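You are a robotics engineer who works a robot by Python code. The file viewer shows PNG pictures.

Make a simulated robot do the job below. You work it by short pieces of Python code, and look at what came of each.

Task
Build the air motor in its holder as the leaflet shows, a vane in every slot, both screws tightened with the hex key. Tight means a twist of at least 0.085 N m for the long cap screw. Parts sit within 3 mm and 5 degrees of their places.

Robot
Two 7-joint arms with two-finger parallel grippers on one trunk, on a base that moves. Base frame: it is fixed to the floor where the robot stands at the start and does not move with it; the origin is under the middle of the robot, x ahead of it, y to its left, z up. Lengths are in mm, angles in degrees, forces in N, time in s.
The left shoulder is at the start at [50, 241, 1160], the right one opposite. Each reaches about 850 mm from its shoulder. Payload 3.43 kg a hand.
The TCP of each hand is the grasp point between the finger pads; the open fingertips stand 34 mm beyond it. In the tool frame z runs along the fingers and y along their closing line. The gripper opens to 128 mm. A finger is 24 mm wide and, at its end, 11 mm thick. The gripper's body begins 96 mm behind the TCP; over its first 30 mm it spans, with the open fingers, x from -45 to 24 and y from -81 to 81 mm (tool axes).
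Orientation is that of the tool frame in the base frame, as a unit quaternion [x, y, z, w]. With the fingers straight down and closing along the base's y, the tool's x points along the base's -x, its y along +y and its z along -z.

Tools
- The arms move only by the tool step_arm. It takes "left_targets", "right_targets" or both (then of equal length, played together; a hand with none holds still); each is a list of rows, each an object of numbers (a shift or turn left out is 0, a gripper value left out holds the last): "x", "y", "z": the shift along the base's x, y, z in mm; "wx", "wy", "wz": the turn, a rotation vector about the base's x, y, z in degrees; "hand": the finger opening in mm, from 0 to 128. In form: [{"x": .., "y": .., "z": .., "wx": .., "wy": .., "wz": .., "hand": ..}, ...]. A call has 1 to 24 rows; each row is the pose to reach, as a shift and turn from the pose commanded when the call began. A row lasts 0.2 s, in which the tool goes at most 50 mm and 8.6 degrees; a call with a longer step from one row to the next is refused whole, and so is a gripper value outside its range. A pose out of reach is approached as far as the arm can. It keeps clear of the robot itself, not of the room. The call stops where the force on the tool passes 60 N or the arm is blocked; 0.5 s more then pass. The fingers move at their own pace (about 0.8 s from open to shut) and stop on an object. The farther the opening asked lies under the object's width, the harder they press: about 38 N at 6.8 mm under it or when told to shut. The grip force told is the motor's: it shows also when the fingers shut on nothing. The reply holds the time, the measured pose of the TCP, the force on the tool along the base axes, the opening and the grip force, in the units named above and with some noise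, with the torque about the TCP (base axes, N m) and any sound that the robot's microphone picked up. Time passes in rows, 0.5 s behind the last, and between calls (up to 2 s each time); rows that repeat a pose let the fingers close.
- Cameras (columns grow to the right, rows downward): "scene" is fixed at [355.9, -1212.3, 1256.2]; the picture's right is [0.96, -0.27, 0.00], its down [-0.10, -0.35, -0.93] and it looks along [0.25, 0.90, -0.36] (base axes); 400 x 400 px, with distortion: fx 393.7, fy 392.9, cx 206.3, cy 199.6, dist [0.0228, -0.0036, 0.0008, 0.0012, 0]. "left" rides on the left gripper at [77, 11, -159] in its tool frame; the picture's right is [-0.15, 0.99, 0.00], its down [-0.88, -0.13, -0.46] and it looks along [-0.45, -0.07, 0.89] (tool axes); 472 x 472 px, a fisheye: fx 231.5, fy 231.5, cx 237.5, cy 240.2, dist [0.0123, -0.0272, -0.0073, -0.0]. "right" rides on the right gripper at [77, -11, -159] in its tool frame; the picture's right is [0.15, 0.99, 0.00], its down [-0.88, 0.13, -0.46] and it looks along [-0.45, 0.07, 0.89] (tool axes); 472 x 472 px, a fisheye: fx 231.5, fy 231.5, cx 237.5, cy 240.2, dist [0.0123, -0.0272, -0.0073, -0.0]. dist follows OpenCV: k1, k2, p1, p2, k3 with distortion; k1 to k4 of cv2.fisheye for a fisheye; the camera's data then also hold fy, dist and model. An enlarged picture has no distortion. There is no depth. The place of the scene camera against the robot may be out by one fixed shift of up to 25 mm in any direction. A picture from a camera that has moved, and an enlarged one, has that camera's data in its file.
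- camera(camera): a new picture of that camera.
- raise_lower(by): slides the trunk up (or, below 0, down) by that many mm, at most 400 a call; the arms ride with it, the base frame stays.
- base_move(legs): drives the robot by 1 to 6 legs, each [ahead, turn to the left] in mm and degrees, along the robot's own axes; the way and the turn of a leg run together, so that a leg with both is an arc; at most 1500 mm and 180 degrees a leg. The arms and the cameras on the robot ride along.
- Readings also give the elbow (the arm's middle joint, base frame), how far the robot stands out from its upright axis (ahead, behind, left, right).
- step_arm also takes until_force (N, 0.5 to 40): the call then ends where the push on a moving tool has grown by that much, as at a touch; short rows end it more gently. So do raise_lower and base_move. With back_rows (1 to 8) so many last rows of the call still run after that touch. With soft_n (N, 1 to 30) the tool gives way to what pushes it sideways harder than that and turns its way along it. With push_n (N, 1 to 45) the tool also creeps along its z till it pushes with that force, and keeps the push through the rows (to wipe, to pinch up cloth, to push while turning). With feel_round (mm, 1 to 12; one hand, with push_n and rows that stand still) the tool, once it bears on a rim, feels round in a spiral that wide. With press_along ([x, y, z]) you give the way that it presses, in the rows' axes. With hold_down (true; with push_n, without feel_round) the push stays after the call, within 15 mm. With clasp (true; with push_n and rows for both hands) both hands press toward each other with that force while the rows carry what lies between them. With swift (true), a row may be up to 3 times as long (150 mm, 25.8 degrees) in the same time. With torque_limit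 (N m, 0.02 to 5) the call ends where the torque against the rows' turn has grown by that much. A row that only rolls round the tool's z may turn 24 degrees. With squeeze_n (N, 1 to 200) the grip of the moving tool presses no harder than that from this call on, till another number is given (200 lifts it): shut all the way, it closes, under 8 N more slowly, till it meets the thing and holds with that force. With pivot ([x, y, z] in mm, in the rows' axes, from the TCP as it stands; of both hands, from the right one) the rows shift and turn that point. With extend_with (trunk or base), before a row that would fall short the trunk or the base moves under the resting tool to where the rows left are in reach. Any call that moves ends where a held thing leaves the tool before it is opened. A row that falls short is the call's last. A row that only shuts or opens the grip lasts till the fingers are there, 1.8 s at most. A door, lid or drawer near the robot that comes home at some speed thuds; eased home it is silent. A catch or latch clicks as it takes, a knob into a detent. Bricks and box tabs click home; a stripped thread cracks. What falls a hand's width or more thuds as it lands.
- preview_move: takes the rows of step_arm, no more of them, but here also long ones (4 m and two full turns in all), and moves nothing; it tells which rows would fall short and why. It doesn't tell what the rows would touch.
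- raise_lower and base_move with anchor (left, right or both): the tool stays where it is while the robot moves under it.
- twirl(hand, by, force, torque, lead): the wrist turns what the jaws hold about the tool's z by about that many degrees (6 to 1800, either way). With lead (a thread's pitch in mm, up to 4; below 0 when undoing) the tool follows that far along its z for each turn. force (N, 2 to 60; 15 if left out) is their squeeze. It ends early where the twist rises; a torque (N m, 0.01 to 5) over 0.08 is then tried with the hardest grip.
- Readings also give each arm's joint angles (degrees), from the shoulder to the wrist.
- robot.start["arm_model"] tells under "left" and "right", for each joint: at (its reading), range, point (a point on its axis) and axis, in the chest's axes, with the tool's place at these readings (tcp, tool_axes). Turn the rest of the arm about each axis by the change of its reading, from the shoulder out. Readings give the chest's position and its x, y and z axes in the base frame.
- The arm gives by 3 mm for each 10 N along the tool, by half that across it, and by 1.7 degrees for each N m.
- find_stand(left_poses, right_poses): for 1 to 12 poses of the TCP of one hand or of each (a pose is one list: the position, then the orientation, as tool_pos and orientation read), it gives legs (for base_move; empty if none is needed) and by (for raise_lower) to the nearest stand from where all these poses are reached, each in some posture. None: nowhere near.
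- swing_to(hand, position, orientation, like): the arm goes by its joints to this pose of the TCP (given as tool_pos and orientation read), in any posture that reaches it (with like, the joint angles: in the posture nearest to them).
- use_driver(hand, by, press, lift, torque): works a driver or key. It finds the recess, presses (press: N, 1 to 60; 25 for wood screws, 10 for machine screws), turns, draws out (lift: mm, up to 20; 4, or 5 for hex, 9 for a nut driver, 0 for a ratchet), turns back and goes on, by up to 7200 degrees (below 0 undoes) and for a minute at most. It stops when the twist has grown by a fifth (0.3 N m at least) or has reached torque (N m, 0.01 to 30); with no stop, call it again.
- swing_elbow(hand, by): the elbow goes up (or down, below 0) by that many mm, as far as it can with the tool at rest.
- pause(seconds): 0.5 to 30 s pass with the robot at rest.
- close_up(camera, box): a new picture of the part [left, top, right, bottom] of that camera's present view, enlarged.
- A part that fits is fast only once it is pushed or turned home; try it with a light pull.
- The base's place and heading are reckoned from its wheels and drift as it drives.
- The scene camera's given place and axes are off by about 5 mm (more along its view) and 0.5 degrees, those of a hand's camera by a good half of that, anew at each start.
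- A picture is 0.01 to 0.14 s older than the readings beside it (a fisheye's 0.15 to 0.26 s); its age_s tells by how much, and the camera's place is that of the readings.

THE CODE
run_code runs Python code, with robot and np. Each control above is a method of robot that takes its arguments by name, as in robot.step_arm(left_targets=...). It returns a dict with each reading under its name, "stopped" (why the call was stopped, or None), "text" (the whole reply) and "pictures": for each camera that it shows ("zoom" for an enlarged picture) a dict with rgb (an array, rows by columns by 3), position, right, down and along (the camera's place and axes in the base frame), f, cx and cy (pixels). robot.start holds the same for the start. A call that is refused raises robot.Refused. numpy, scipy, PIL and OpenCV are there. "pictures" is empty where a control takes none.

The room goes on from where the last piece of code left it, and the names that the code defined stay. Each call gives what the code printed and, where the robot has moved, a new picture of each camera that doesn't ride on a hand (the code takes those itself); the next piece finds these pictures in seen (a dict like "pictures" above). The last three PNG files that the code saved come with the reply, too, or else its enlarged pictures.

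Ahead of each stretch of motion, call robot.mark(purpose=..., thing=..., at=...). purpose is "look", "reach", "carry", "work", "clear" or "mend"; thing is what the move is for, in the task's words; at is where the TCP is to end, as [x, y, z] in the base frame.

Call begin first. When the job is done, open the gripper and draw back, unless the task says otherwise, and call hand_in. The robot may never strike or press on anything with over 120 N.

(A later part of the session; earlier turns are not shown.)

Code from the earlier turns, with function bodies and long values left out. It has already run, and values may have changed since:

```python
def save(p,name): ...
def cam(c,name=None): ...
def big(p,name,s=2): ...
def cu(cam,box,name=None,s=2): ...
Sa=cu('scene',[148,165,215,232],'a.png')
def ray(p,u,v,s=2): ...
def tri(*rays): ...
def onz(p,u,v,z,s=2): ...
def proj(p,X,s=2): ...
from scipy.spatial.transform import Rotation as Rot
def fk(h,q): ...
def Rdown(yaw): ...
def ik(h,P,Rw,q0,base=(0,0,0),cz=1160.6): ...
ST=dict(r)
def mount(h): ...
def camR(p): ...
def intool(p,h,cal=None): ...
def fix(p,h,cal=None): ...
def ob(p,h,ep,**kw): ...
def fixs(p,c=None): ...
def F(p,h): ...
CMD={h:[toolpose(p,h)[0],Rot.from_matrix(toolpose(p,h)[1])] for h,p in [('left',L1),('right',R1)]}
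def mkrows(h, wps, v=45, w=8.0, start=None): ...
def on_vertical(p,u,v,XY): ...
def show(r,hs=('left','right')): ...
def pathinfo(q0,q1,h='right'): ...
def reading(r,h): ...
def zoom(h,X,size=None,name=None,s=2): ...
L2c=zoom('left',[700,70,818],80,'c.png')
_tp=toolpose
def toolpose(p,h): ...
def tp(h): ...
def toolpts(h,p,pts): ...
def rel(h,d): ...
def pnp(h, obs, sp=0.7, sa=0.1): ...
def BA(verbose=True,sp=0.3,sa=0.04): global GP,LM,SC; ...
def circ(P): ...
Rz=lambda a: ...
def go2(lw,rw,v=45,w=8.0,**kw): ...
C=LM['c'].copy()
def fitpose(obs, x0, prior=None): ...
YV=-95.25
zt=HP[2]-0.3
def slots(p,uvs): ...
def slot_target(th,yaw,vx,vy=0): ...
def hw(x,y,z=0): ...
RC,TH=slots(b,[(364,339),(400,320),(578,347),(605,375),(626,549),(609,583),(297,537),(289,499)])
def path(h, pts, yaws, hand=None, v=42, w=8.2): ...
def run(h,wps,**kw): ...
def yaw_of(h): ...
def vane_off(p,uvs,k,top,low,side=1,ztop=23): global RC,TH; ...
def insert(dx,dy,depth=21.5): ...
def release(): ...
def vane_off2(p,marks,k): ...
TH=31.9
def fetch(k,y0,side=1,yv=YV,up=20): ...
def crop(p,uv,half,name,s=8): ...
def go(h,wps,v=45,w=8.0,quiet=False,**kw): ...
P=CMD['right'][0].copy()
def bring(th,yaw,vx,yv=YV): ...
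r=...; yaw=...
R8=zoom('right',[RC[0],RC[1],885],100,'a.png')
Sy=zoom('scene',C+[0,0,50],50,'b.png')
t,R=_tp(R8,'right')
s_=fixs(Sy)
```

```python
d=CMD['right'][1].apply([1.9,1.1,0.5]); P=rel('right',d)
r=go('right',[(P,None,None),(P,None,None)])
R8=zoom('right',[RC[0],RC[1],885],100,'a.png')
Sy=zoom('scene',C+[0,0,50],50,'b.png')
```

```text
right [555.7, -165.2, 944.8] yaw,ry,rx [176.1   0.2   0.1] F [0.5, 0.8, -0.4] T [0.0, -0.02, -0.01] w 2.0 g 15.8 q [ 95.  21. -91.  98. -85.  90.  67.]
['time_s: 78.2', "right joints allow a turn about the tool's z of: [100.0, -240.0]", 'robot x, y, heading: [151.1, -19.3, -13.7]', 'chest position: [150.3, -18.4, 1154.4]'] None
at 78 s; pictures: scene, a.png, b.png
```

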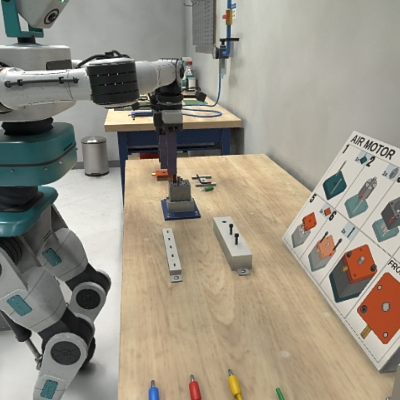

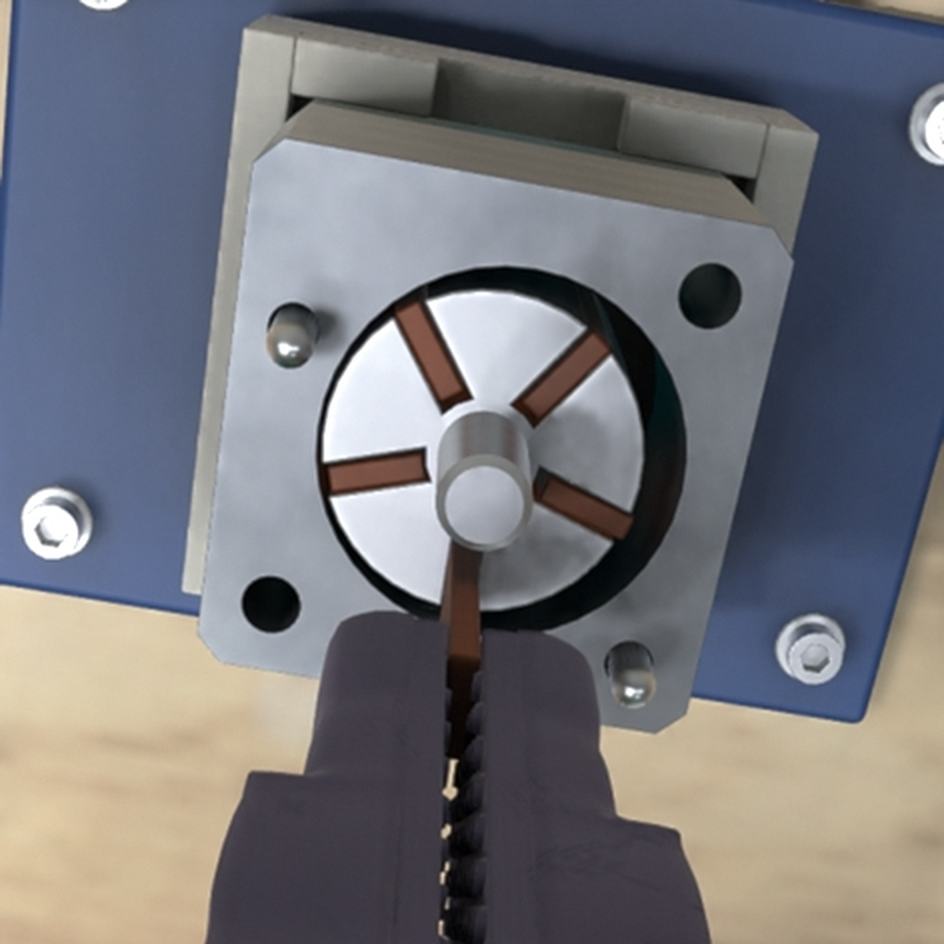

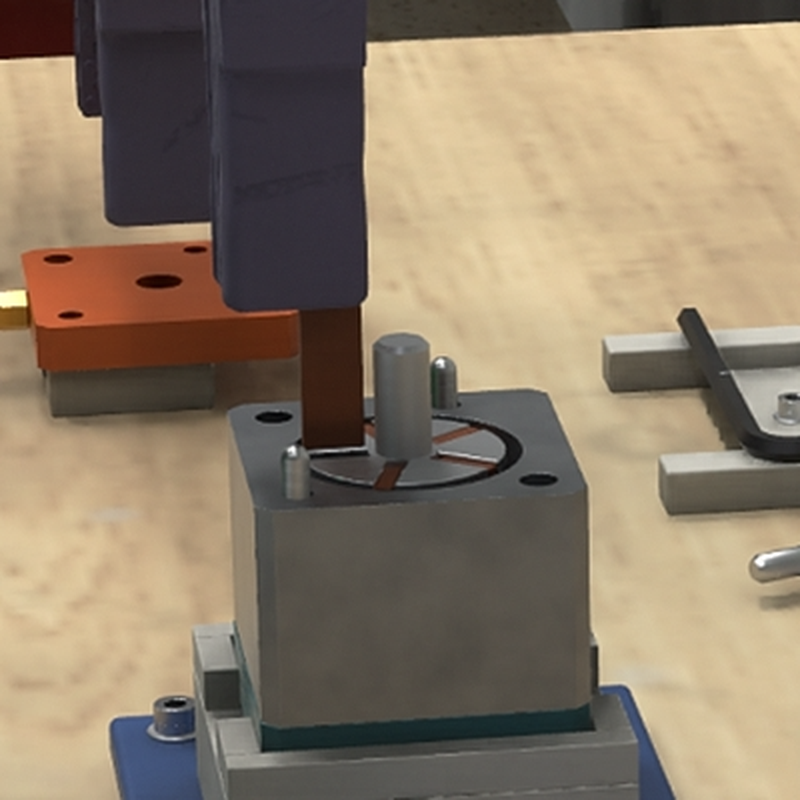

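```python
P=rel('right',CMD['right'][1].apply([-0.3,0,0]))
r=go('right',[(P+[0,0,-3.5],None,None),(P+[0,0,-17.5],None,None,3)],until_force=4)
Sy=zoom('scene',C+[0,0,50],50,'b.png')
if not r['stopped']: Z=release(); big(Z,'c.png')
```

```text
right [555.2, -165.5, 928.3] yaw,ry,rx [176.1   0.2   0.1] F [-0.3, -0.4, 1.1] T [-0.02, 0.02, 0.0] w 2.0 g 15.8 q [ 93.  21. -92.  99. -87.  89.  68.]
['time_s: 79.4', "right joints allow a turn about the tool's z of: [100.0, -240.0]", 'robot x, y, heading: [151.1, -19.3, -13.7]', 'chest position: [150.2, -18.3, 1154.4]'] None
at 80 s; pictures: scene, b.png, c.png
```

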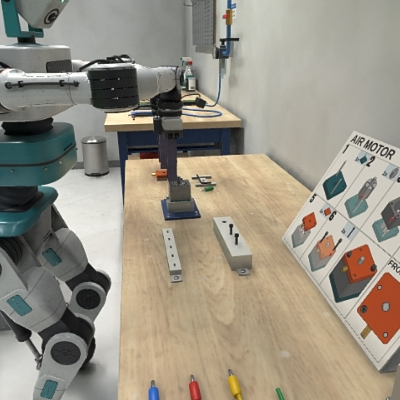

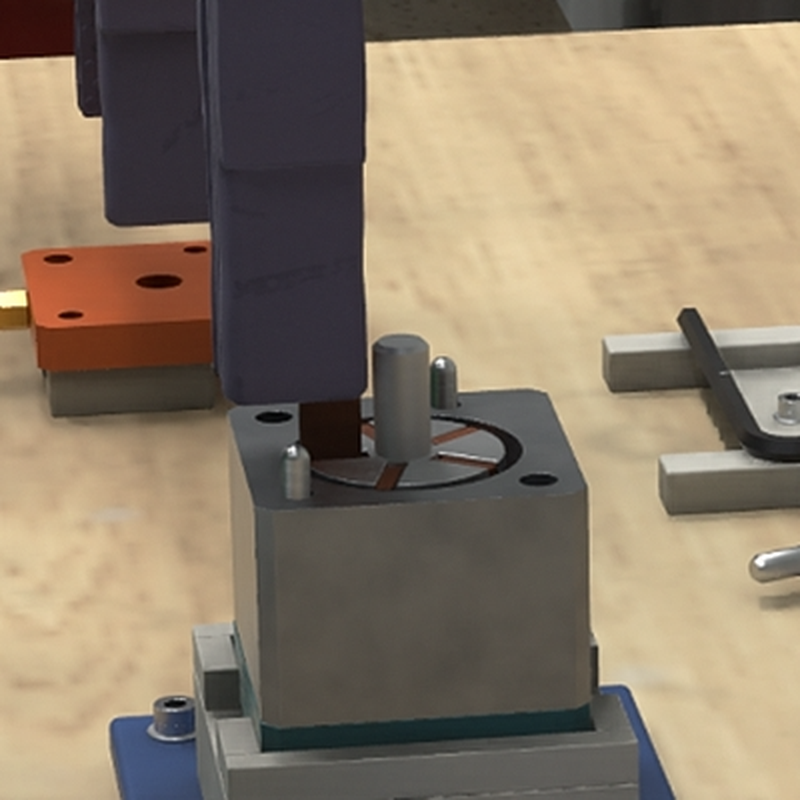

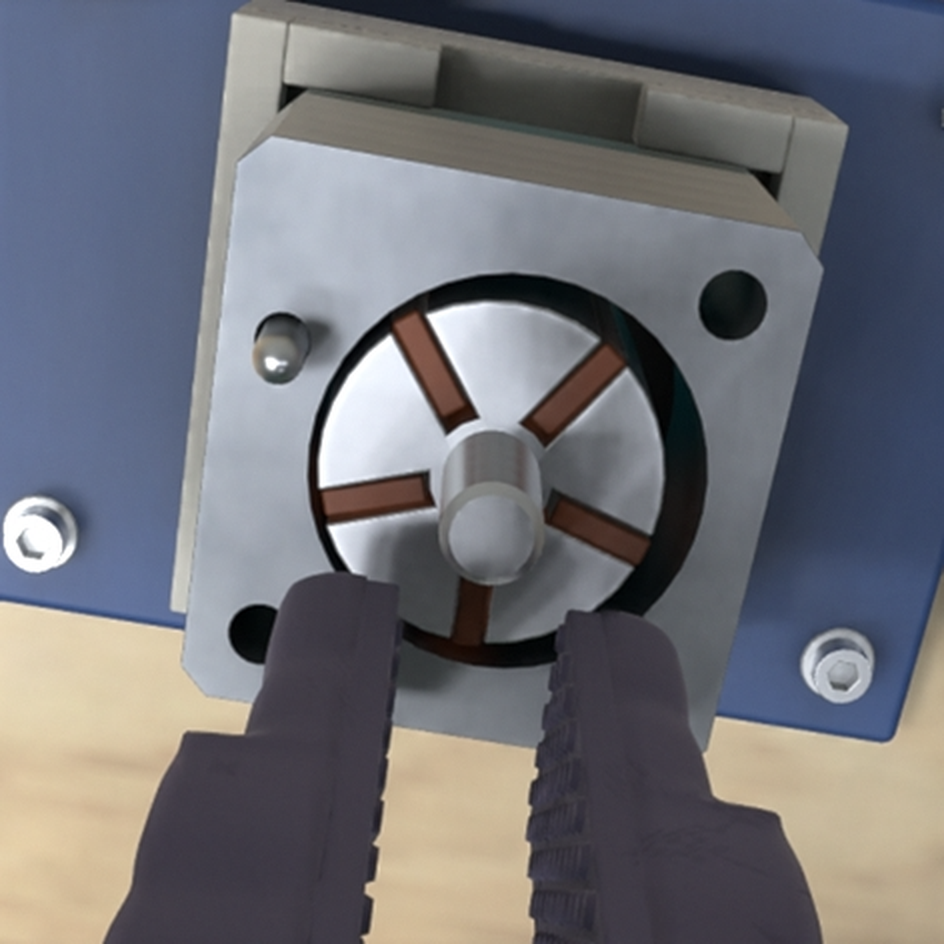

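```python
t,R=tp('left'); L6=zoom('left',LM['cc'],110,'a.png')
ps=fixs(Sa); XY=LM['cc'][:2]+Rz(-5.3)@[0,-29]
print([on_vertical(ps,*uv,XY) for uv in [(200,121),(200,153)]])
Z=zoom('scene',LM['cc'],40,'b.png')
```

```text
true left [579.18 130.42 883.07] [-5.12 -0.1  -0.11] cmd [578.6 129.  885. ] diff [ 0.58  1.42 -1.93]
[array([577.81, 101.31, 821.34]), array([577.42, 101.37, 811.5 ])]
at 80 s; pictures: a.png, b.png
```

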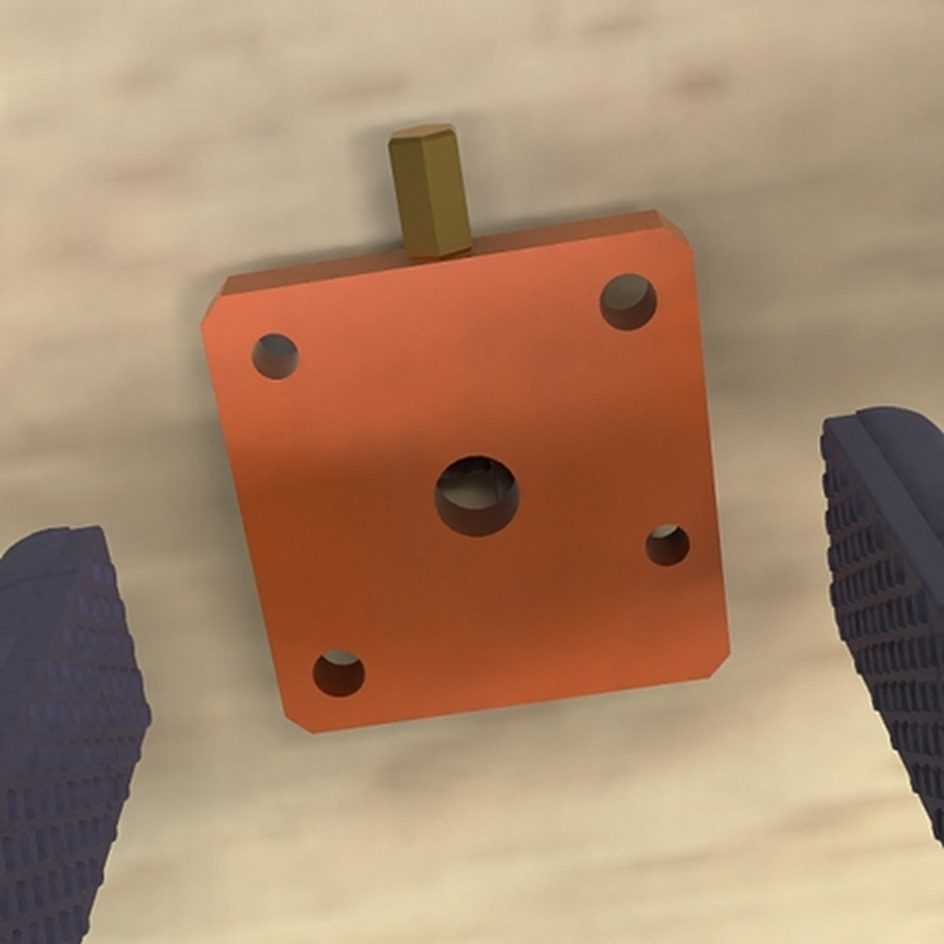

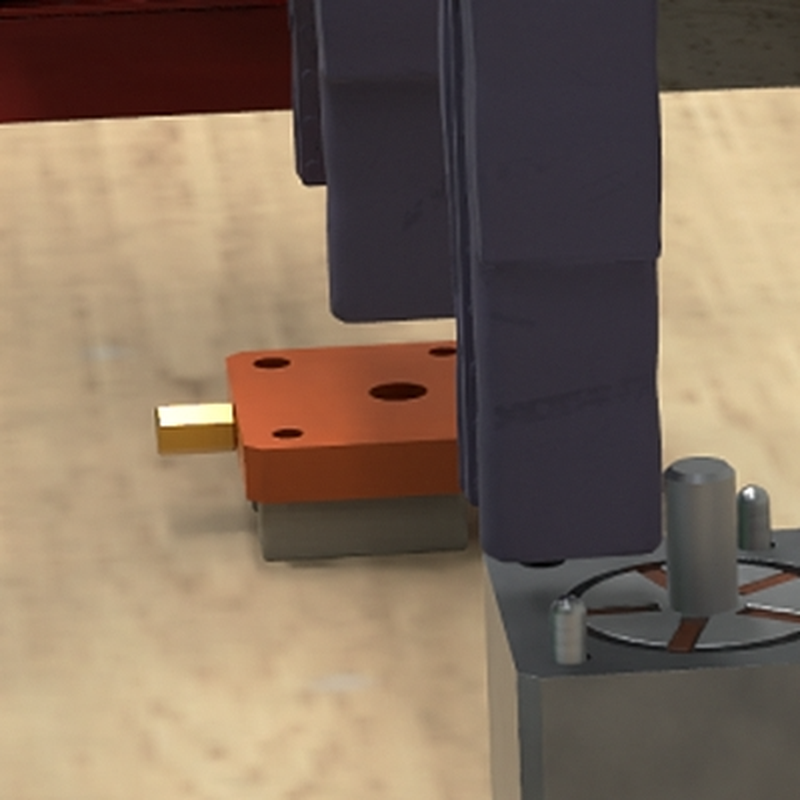

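```python
f=fix(L6,'left')
cp=fitpose([(f,(0,0,0),(477,496)),(f,(-21,-21,0),(275,356)),(f,(-21,21,0),(628,301)),(f,(10,22.5,0),(667,545)),(f,(21,-21,0),(339,673))],[579,130,821.8,-5,0,0],[9,9,1,9,.2,.2])
PL=CMD['left'][0]+(cp[:3]-t)+[0,0,34-8.5]; print(PL)
robot.mark(purpose="reach",thing="cover",at=PL.tolist())
P=CMD['right'][0].copy(); S1=LM['sc1']+[0,0,34+10]; YS=-185.2
rw=path('right',[P+[0,0,12],P+[0,-3,22],P+(S1-P)*[.2,.2,0]+[0,0,24],S1+(P-S1)*[.08,.08,0]+[0,0,16],S1+[0,0,3],S1],[-184.1,-184.1,-184.1,-184.5,YS,YS,YS],22)
n=len(rw); print(n)
r=go2([(PL+[0,0,2],None,72,n-2),(PL,None,72)],rw+[(None,None,22),(None,None,22)],49.5,8.55)
tp('left'); tp('right')
L7=zoom('left',LM['cc'],120,'a.png')
Z=zoom('scene',LM['cc'],40,'b.png')
Z=zoom('scene',C+[0,0,50],50,'c.png')
```

```text
pose [580.27 131.02 822.01  -5.01  -0.01  -0.01] res [-0.4 -0.   0.1 -0.  -0.1  0.4  0.4 -0.3 -0.1 -0. ]
[579.68 129.61 849.44]
10
left [579.0, 130.6, 847.4] yaw,ry,rx [-5.2  0.  -0. ] F [-0.1, -0.7, 0.2] T [0.0, -0.02, 0.03] w 71.7 g 0.0 q [  88.   59. -102.  120.  -98.   78. -109.]
right [640.7, -425.6, 902.4] yaw,ry,rx [175.2   0.1  -0.1] F [-0.7, 0.8, 0.3] T [-0.01, -0.03, 0.02] w 22.1 g 0.1 q [ 90.  38. -93.  69. -89.  87.  22.]
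['time_s: 82.7', "left joints allow a turn about the tool's z of: [60.0, -280.0]", "right joints allow a turn about the tool's z of: [150.0, -190.0]", 'robot x, y, heading: [151.1, -19.3, -13.7]', 'chest position: [149.9, -18.8, 1156.6]'] None
 true left [579.13 129.59 847.63] [-5.17 -0.16 -0.06] cmd [579.68 129.61 849.44] diff [-0.55 -0.02 -1.81]
 true right [ 641.16 -425.22  901.12] [175.05   0.17   0.01] cmd [ 641.63 -423.76  904.02] diff [-0.48 -1.46 -2.9 ]
at 83 s; pictures: scene, a.png, b.png, c.png
```

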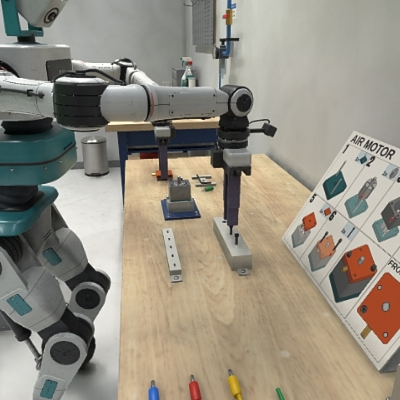

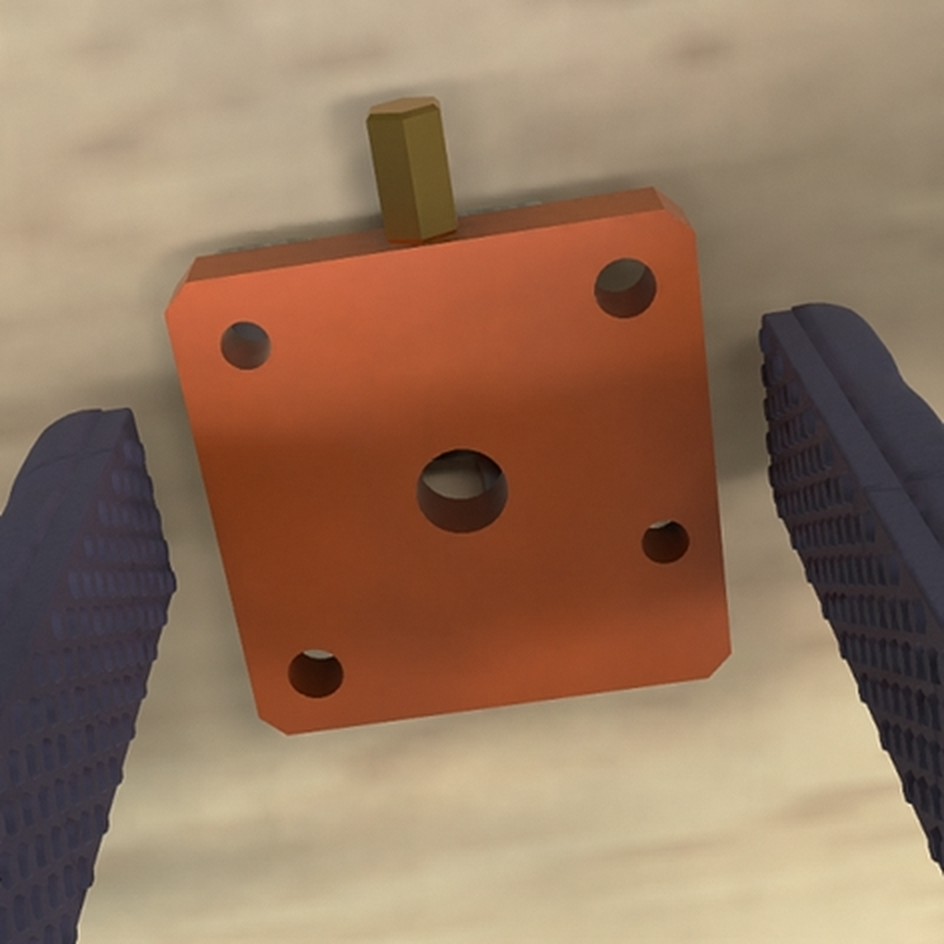

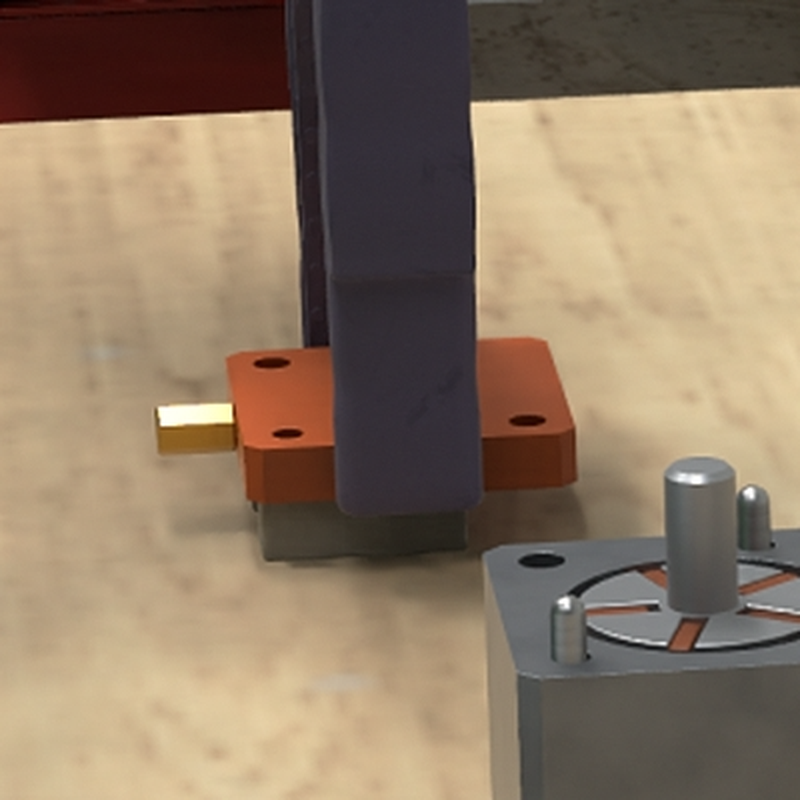

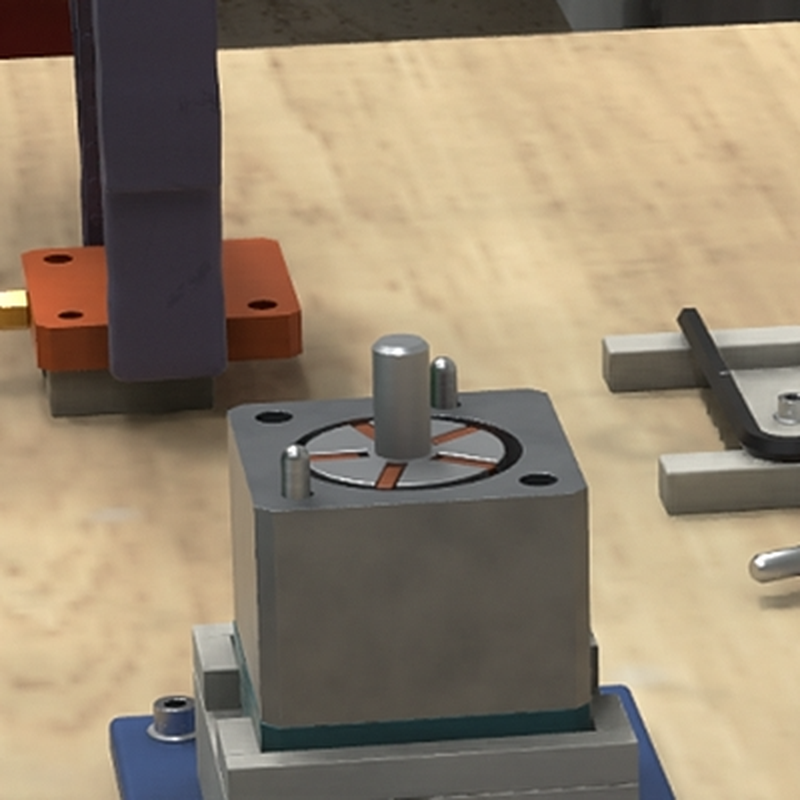

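```python
r=go('left',[(None,None,0)])
robot.mark(purpose="carry",thing="cover",at=[574,-166,917])
T=np.array([574.0,-165.9,941.])
w=path('left',[PL+[0,0,10],PL+[0,-6,40],PL+[-1,-70,100],T+[0,40,22],T+[0,2,14],T+[0,0,4],T],[-5.2]*8)
r=run('left',w+[(None,None,None),(None,None,None)])
tp('left')
L8=zoom('left',C+[-12,0,40],125,'a.png')
Sy=zoom('scene',C+[0,0,50],50,'b.png')
```

```text
left [579.1, 130.6, 847.4] yaw,ry,rx [-5.2 -0.1 -0. ] F [0.2, -0.4, -0.1] T [-0.02, -0.01, 0.0] w 57.6 g 38.0 q [  88.   59. -102.  120.  -98.   78. -109.]
['time_s: 83.8', "left joints allow a turn about the tool's z of: [60.0, -280.0]", 'robot x, y, heading: [151.1, -19.3, -13.7]', 'chest position: [149.9, -18.7, 1156.6]'] None
left [573.9, -166.7, 939.3] yaw,ry,rx [-5.2 -0.1 -0. ] F [0.0, 0.1, -1.5] T [0.03, -0.04, 0.0] w 57.6 g 38.4 q [ 96.   4. -95.  82. -83.  87. -95.]
['time_s: 86.7', "left joints allow a turn about the tool's z of: [70.0, -270.0]", 'robot x, y, heading: [151.1, -19.3, -13.7]', 'chest position: [151.1, -18.2, 1157.5]'] None
 true left [ 574.61 -166.8   938.18] [-5.26 -0.2  -0.04] cmd [ 574.  -165.9  941. ] diff [ 0.61 -0.9  -2.82]
at 87 s; pictures: scene, a.png, b.png
```

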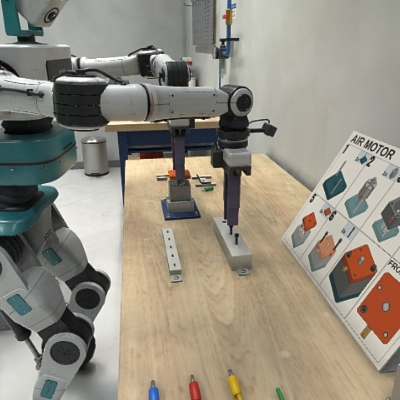

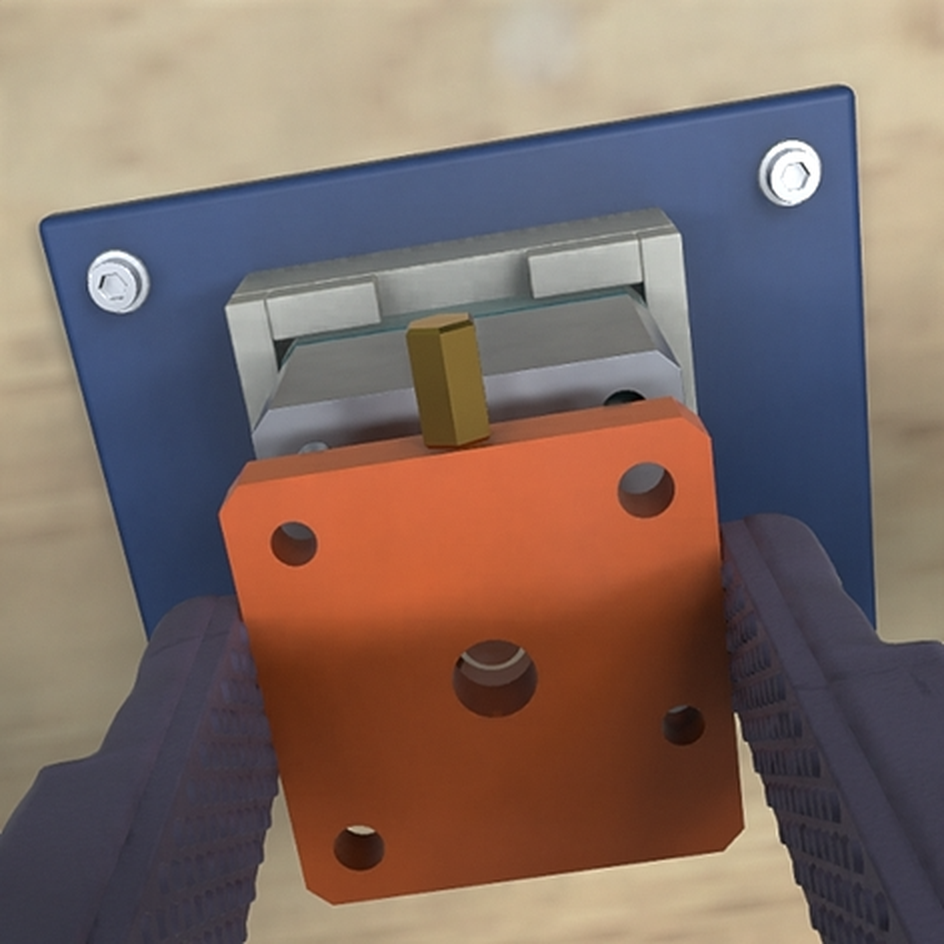

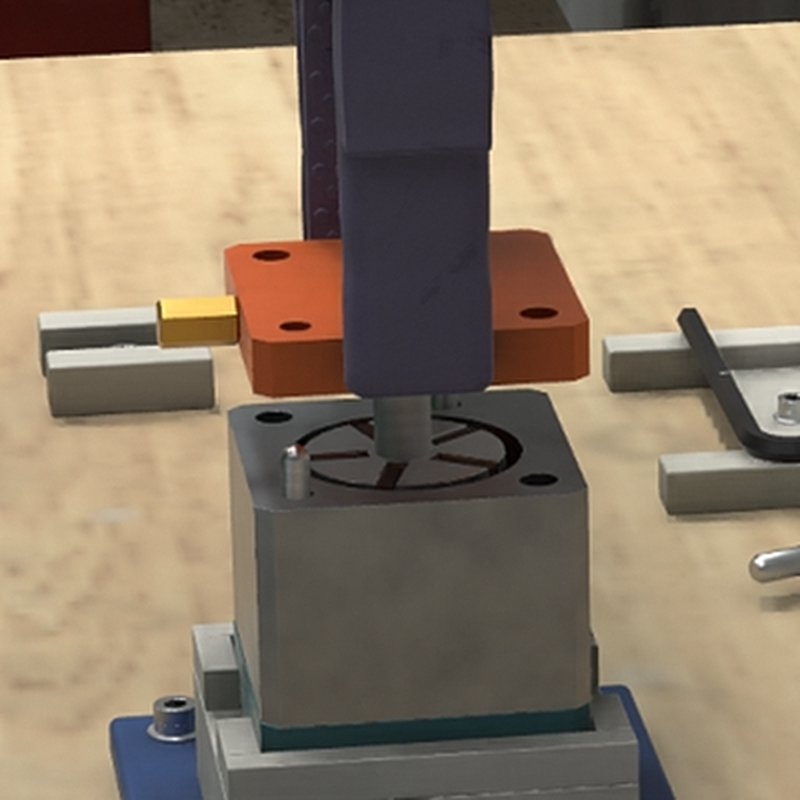

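```python
corr,t,R=pnp('left',[(L8,'b1',(114,285)),(L8,'b3',(794,175)),(L8,'w1',(226,305)),(L8,'w3',(681,233))],1.2,0.1)
a,s_=corr(L8),fixs(Sy)
cp=fitpose([(a,(0,0,0),(495,678)),(a,(-21,-21,0),(294,543)),(a,(-21,21,0),(646,490)),(a,(10,22.5,0),(683,724)),(a,(21,-21,0),(359,847)),(s_,(-21,21,0),(271,255)),(s_,(-21,-21,0),(295,325)),(s_,(21,-21,0),(538,313))],[574,-166,913,-5,0,0])
hp=fitpose([(a,(-29,-26,0),(270,408)),(a,(-29,26,0),(656,350)),(a,(-26,29,0),(681,371)),(a,(-26,-29,0),(253,433)),(s_,(-21,21,0),(274,416)),(s_,(21,-21,0),(538,479))],[574,-166,881.1,-5,0,0],[9,9,.2,9,.05,.05])
print('shaft',on_vertical(s_,401,343,RC),'pins',on_vertical(s_,296,458,LM['pA']),on_vertical(s_,443,368,LM['pB']))
```

```text
pnp [-0.35  0.37  0.52 -0.03 -0.01  0.07] res [-0.1  0.6 -0.7  0.3 -0.2  0.1  1.  -1. ] tool [ 574.3  -166.42  938.72]
pose [ 575.67 -166.53  912.04   -5.23    0.09   -0.25] res [-0.4 -0.7  0.9 -0.5 -0.5 -0.2 -0.9 -0.4  0.2 -1.5  1.6 -0.9  1.3 -0.1
  1.4 -1.8]
pose [ 574.75 -166.05  881.33   -5.57   -0.      0.  ] res [ 0.   0.5  0.6  1.1  0.2 -0.7 -0.3  0.6 -0.4  1.1 -1.6  0.6]
shaft [ 574.91 -166.03  900.79] pins [ 551.96 -185.59  888.14] [ 586.67 -145.07  888.42]
at 87 s; pictures: none, as the robot has not moved
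```

```python
P=rel('left',[-0.9,0.5,0])
r=go('left',[(P,Rdown(-5.35),None),(P+[0,0,-23],None,None,6)],until_force=8)
tp('left')
L9=zoom('left',C+[0,0,50],125,'a.png')
Sy=zoom('scene',C+[0,0,50],50,'b.png')
```

```text
left [573.6, -164.7, 918.0] yaw,ry,rx [-5.2 -0.1 -0.1] F [0.2, -2.2, 5.3] T [0.1, -0.04, 0.02] w 57.6 g 37.9 q [ 94.   4. -96.  82. -85.  85. -94.]
['time_s: 88.5', "left joints allow a turn about the tool's z of: [70.0, -270.0]", 'robot x, y, heading: [151.1, -19.3, -13.7]', 'chest position: [150.8, -18.4, 1157.7]'] None
 true left [ 573.49 -165.16  917.62] [-5.16 -0.   -0.04] cmd [ 573.1 -165.4  918. ] diff [ 0.39  0.24 -0.38]
at 89 s; pictures: scene, a.png, b.png
```

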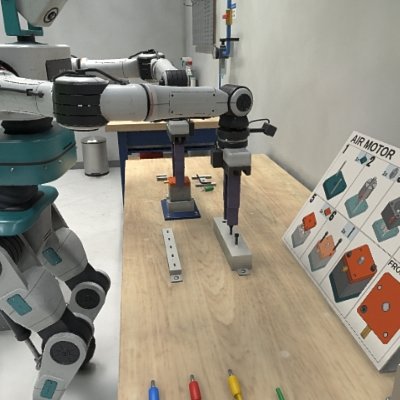

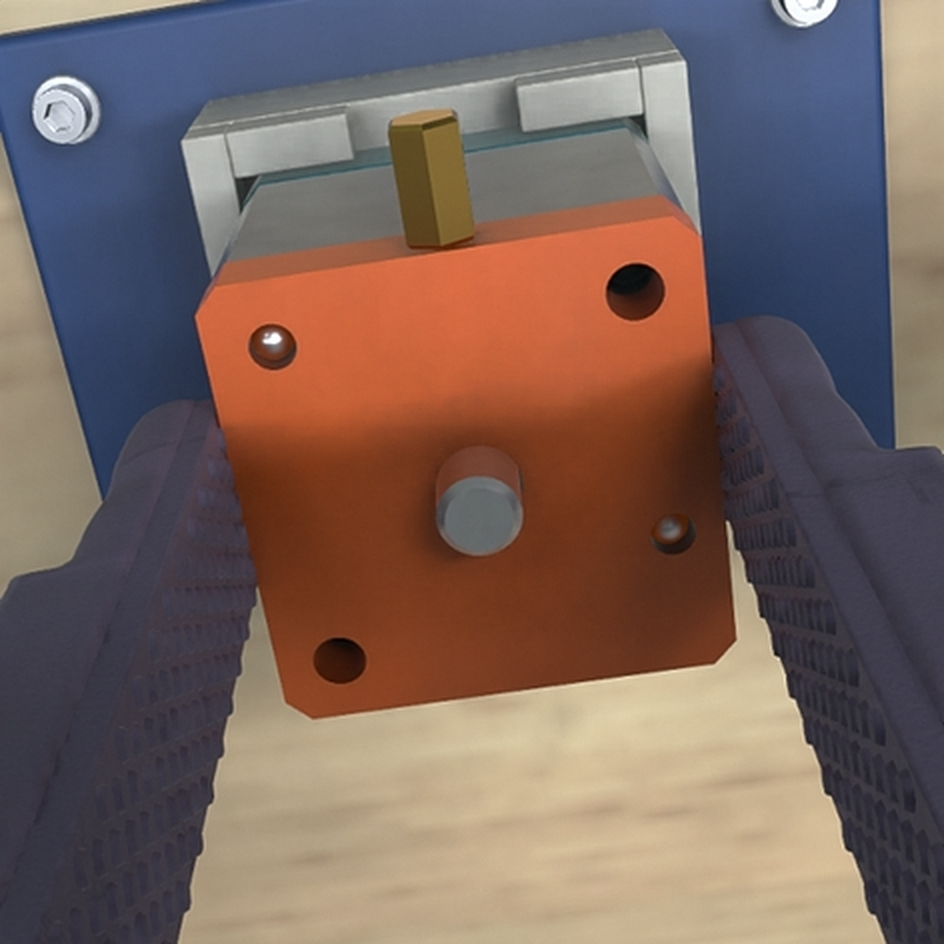

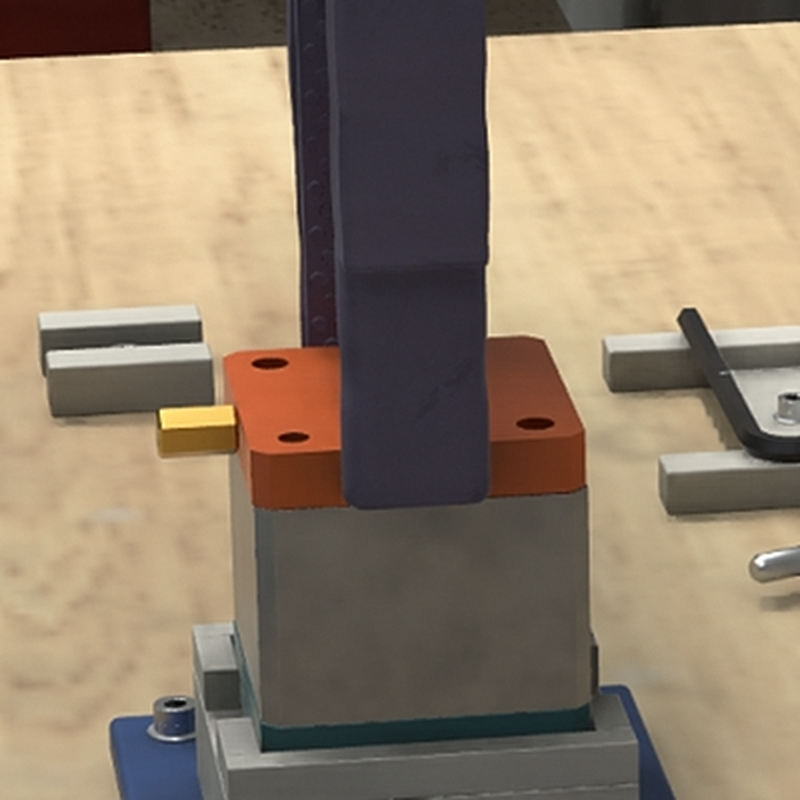

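```python
f=fix(L2c,'left')
Kt=onz(f,724,429,812.7); Km=onz(f,200,385,812.7); Ks=onz(f,106,585,812.7); Ks2=onz(f,80,440,812.7)
print(Kt,Km,Ks,Ks2,LM['k5'],LM['kb'],np.degrees(np.arctan2(*(Kt-Km)[1::-1])))
print('rails',[onz(f,*uv,810) for uv in [(36,232),(122,238),(638,285),(722,292)]],'plate',onz(f,420,540,802))
t,R=tp('right')
R10=zoom('right',LM['sc1'],80,'a.png')
Z=zoom('scene',LM['sc1'],50,'b.png')
Z2=zoom('scene',LM['k5'],50,'c.png')
```

```text
[693.36 101.05 812.7 ] [687.03  28.39 812.7 ] [718.96   6.81 812.7 ] [695.61   9.29 812.7 ] [689.75  54.76 815.32] [704.84  52.78 808.19] 85.02107202112003
rails [array([665.55,   9.9 , 810.  ]), array([666.33,  21.45, 810.  ]), array([672.73,  91.21, 810.  ]), array([673.69, 102.74, 810.  ])] plate [716.67  48.92 802.  ]
 true right [ 640.86 -425.82  902.08] [175.01   0.06  -0.08] cmd [ 641.63 -423.76  904.02] diff [-0.78 -2.05 -1.94]
at 89 s; pictures: a.png, b.png, c.png
```

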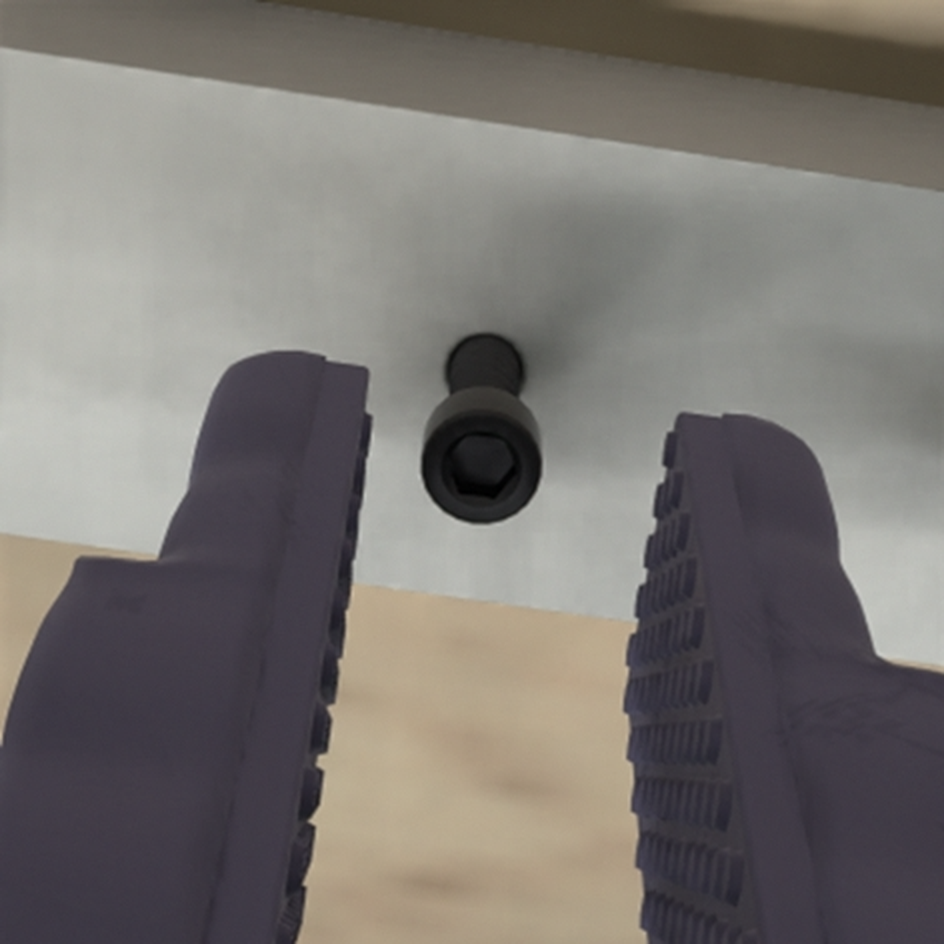

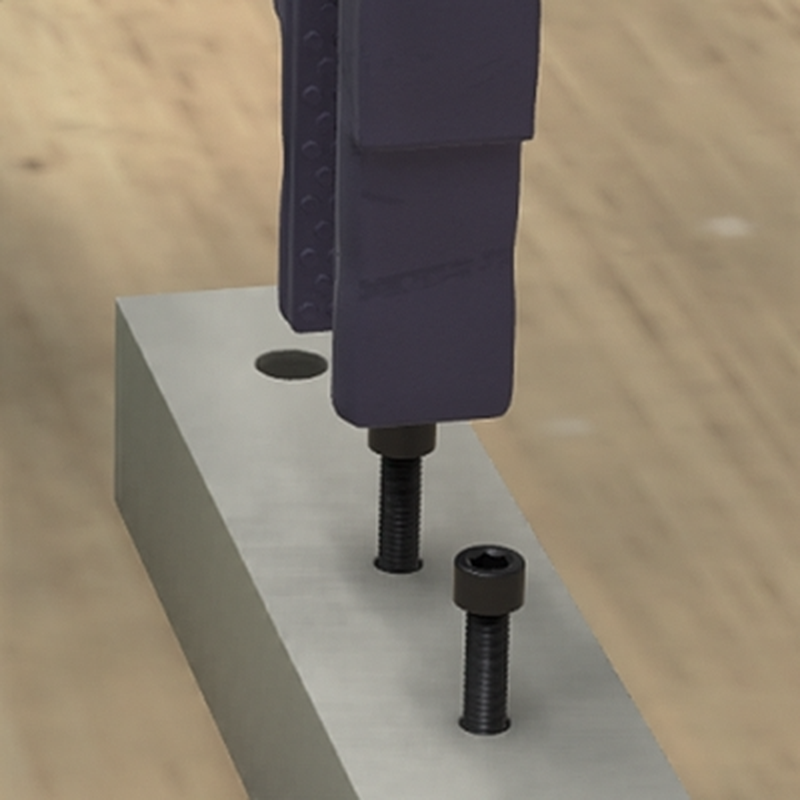

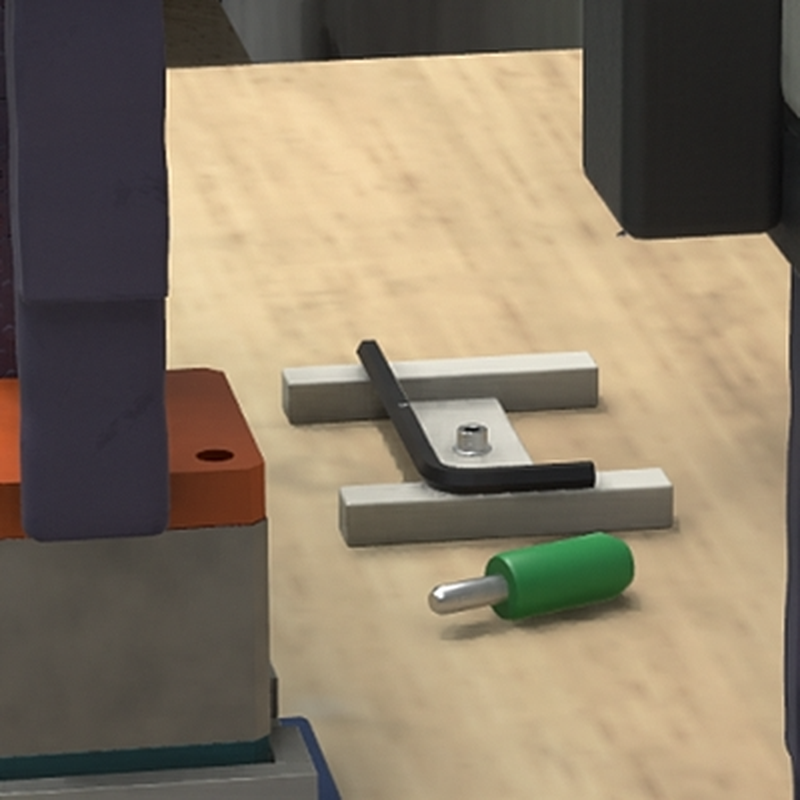

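```python
pt=intool(R10,'right'); zt_=t[2]-LM['sc1'][2]
hd=onz(pt,482,467,zt_); print(hd,'dia',np.linalg.norm(onz(pt,421,462,zt_+1)-onz(pt,543,466,zt_+1)),'foot',onz(pt,485,371,zt_+25))
print([proj(fixs(Z),t+R@np.array(x)) for x in ((-11.7,-12,34),(0,0,zt_+25))],'seen (294,332),(399,563)')
robot.mark(purpose="clear",thing="cover",at=[691,74.5,880])
P=CMD['left'][0].copy()
r=go('left',[(None,None,72)],quiet=True)
KG=np.array([691.0,74.5,880.])
lw=path('left',[P+[0,0,14],P+[2,5,32],P+(KG-P)*[.25,.25,0]+[0,0,36],KG+(P-KG)*[.05,.05,0]+[0,0,8],KG],[-5.3,-5.3,-3,18,80,84.8])
lw=[(p,R_,72 if i<3 else 20) for i,(p,R_,_) in enumerate(lw)]
robot.mark(purpose="reach",thing="screw",at=(LM['sc1']+[0,0,28.5]).tolist())
G=rel('right',CMD['right'][1].apply([hd[0],hd[1],zt_-28.0])); n=len(lw); print(n,G)
r=go2(lw+[(None,None,20),(None,None,20)],[(G+[0,0,8],None,22,n//2),(G,None,22,n-n//2)],49.5,8.55)
t,R=tp('right')
R11=zoom('right',LM['sc1'],80,'a.png')
Z=zoom('scene',LM['sc1'],50,'b.png')
L10=zoom('left',[690,60,812],130,'c.png')
```

```text
[ 2.18 -1.95 42.06] dia 9.913470633436102 foot [ 2.16 -2.04 67.06]
[array([303.57, 333.67]), array([397.56, 569.37])] seen (294,332),(399,563)
14 [ 643.98 -422.02  889.96]
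left [690.0, 76.6, 877.4] yaw,ry,rx [84.6  0.3  0.2] F [-0.1, -0.1, -0.2] T [-0.03, 0.03, 0.03] w 19.7 g 0.1 q [  93.   41. -102.   91.  -88.   80.  -32.]
right [643.7, -421.5, 888.3] yaw,ry,rx [174.6   0.   -0.1] F [0.0, -0.4, 0.2] T [-0.02, -0.01, 0.04] w 22.1 g 0.1 q [ 88.  37. -93.  68. -90.  86.  23.]
['time_s: 93.0', "left joints allow a turn about the tool's z of: [140.0, -200.0]", "right joints allow a turn about the tool's z of: [150.0, -190.0]", 'robot x, y, heading: [151.1, -19.3, -13.7]', 'chest position: [150.9, -18.5, 1155.6]'] None
 true right [ 644.02 -422.65  889.24] [174.61   0.1   -0.11] cmd [ 643.98 -422.02  889.96] diff [ 0.04 -0.63 -0.72]
at 93 s; pictures: scene, a.png, b.png, c.png
```

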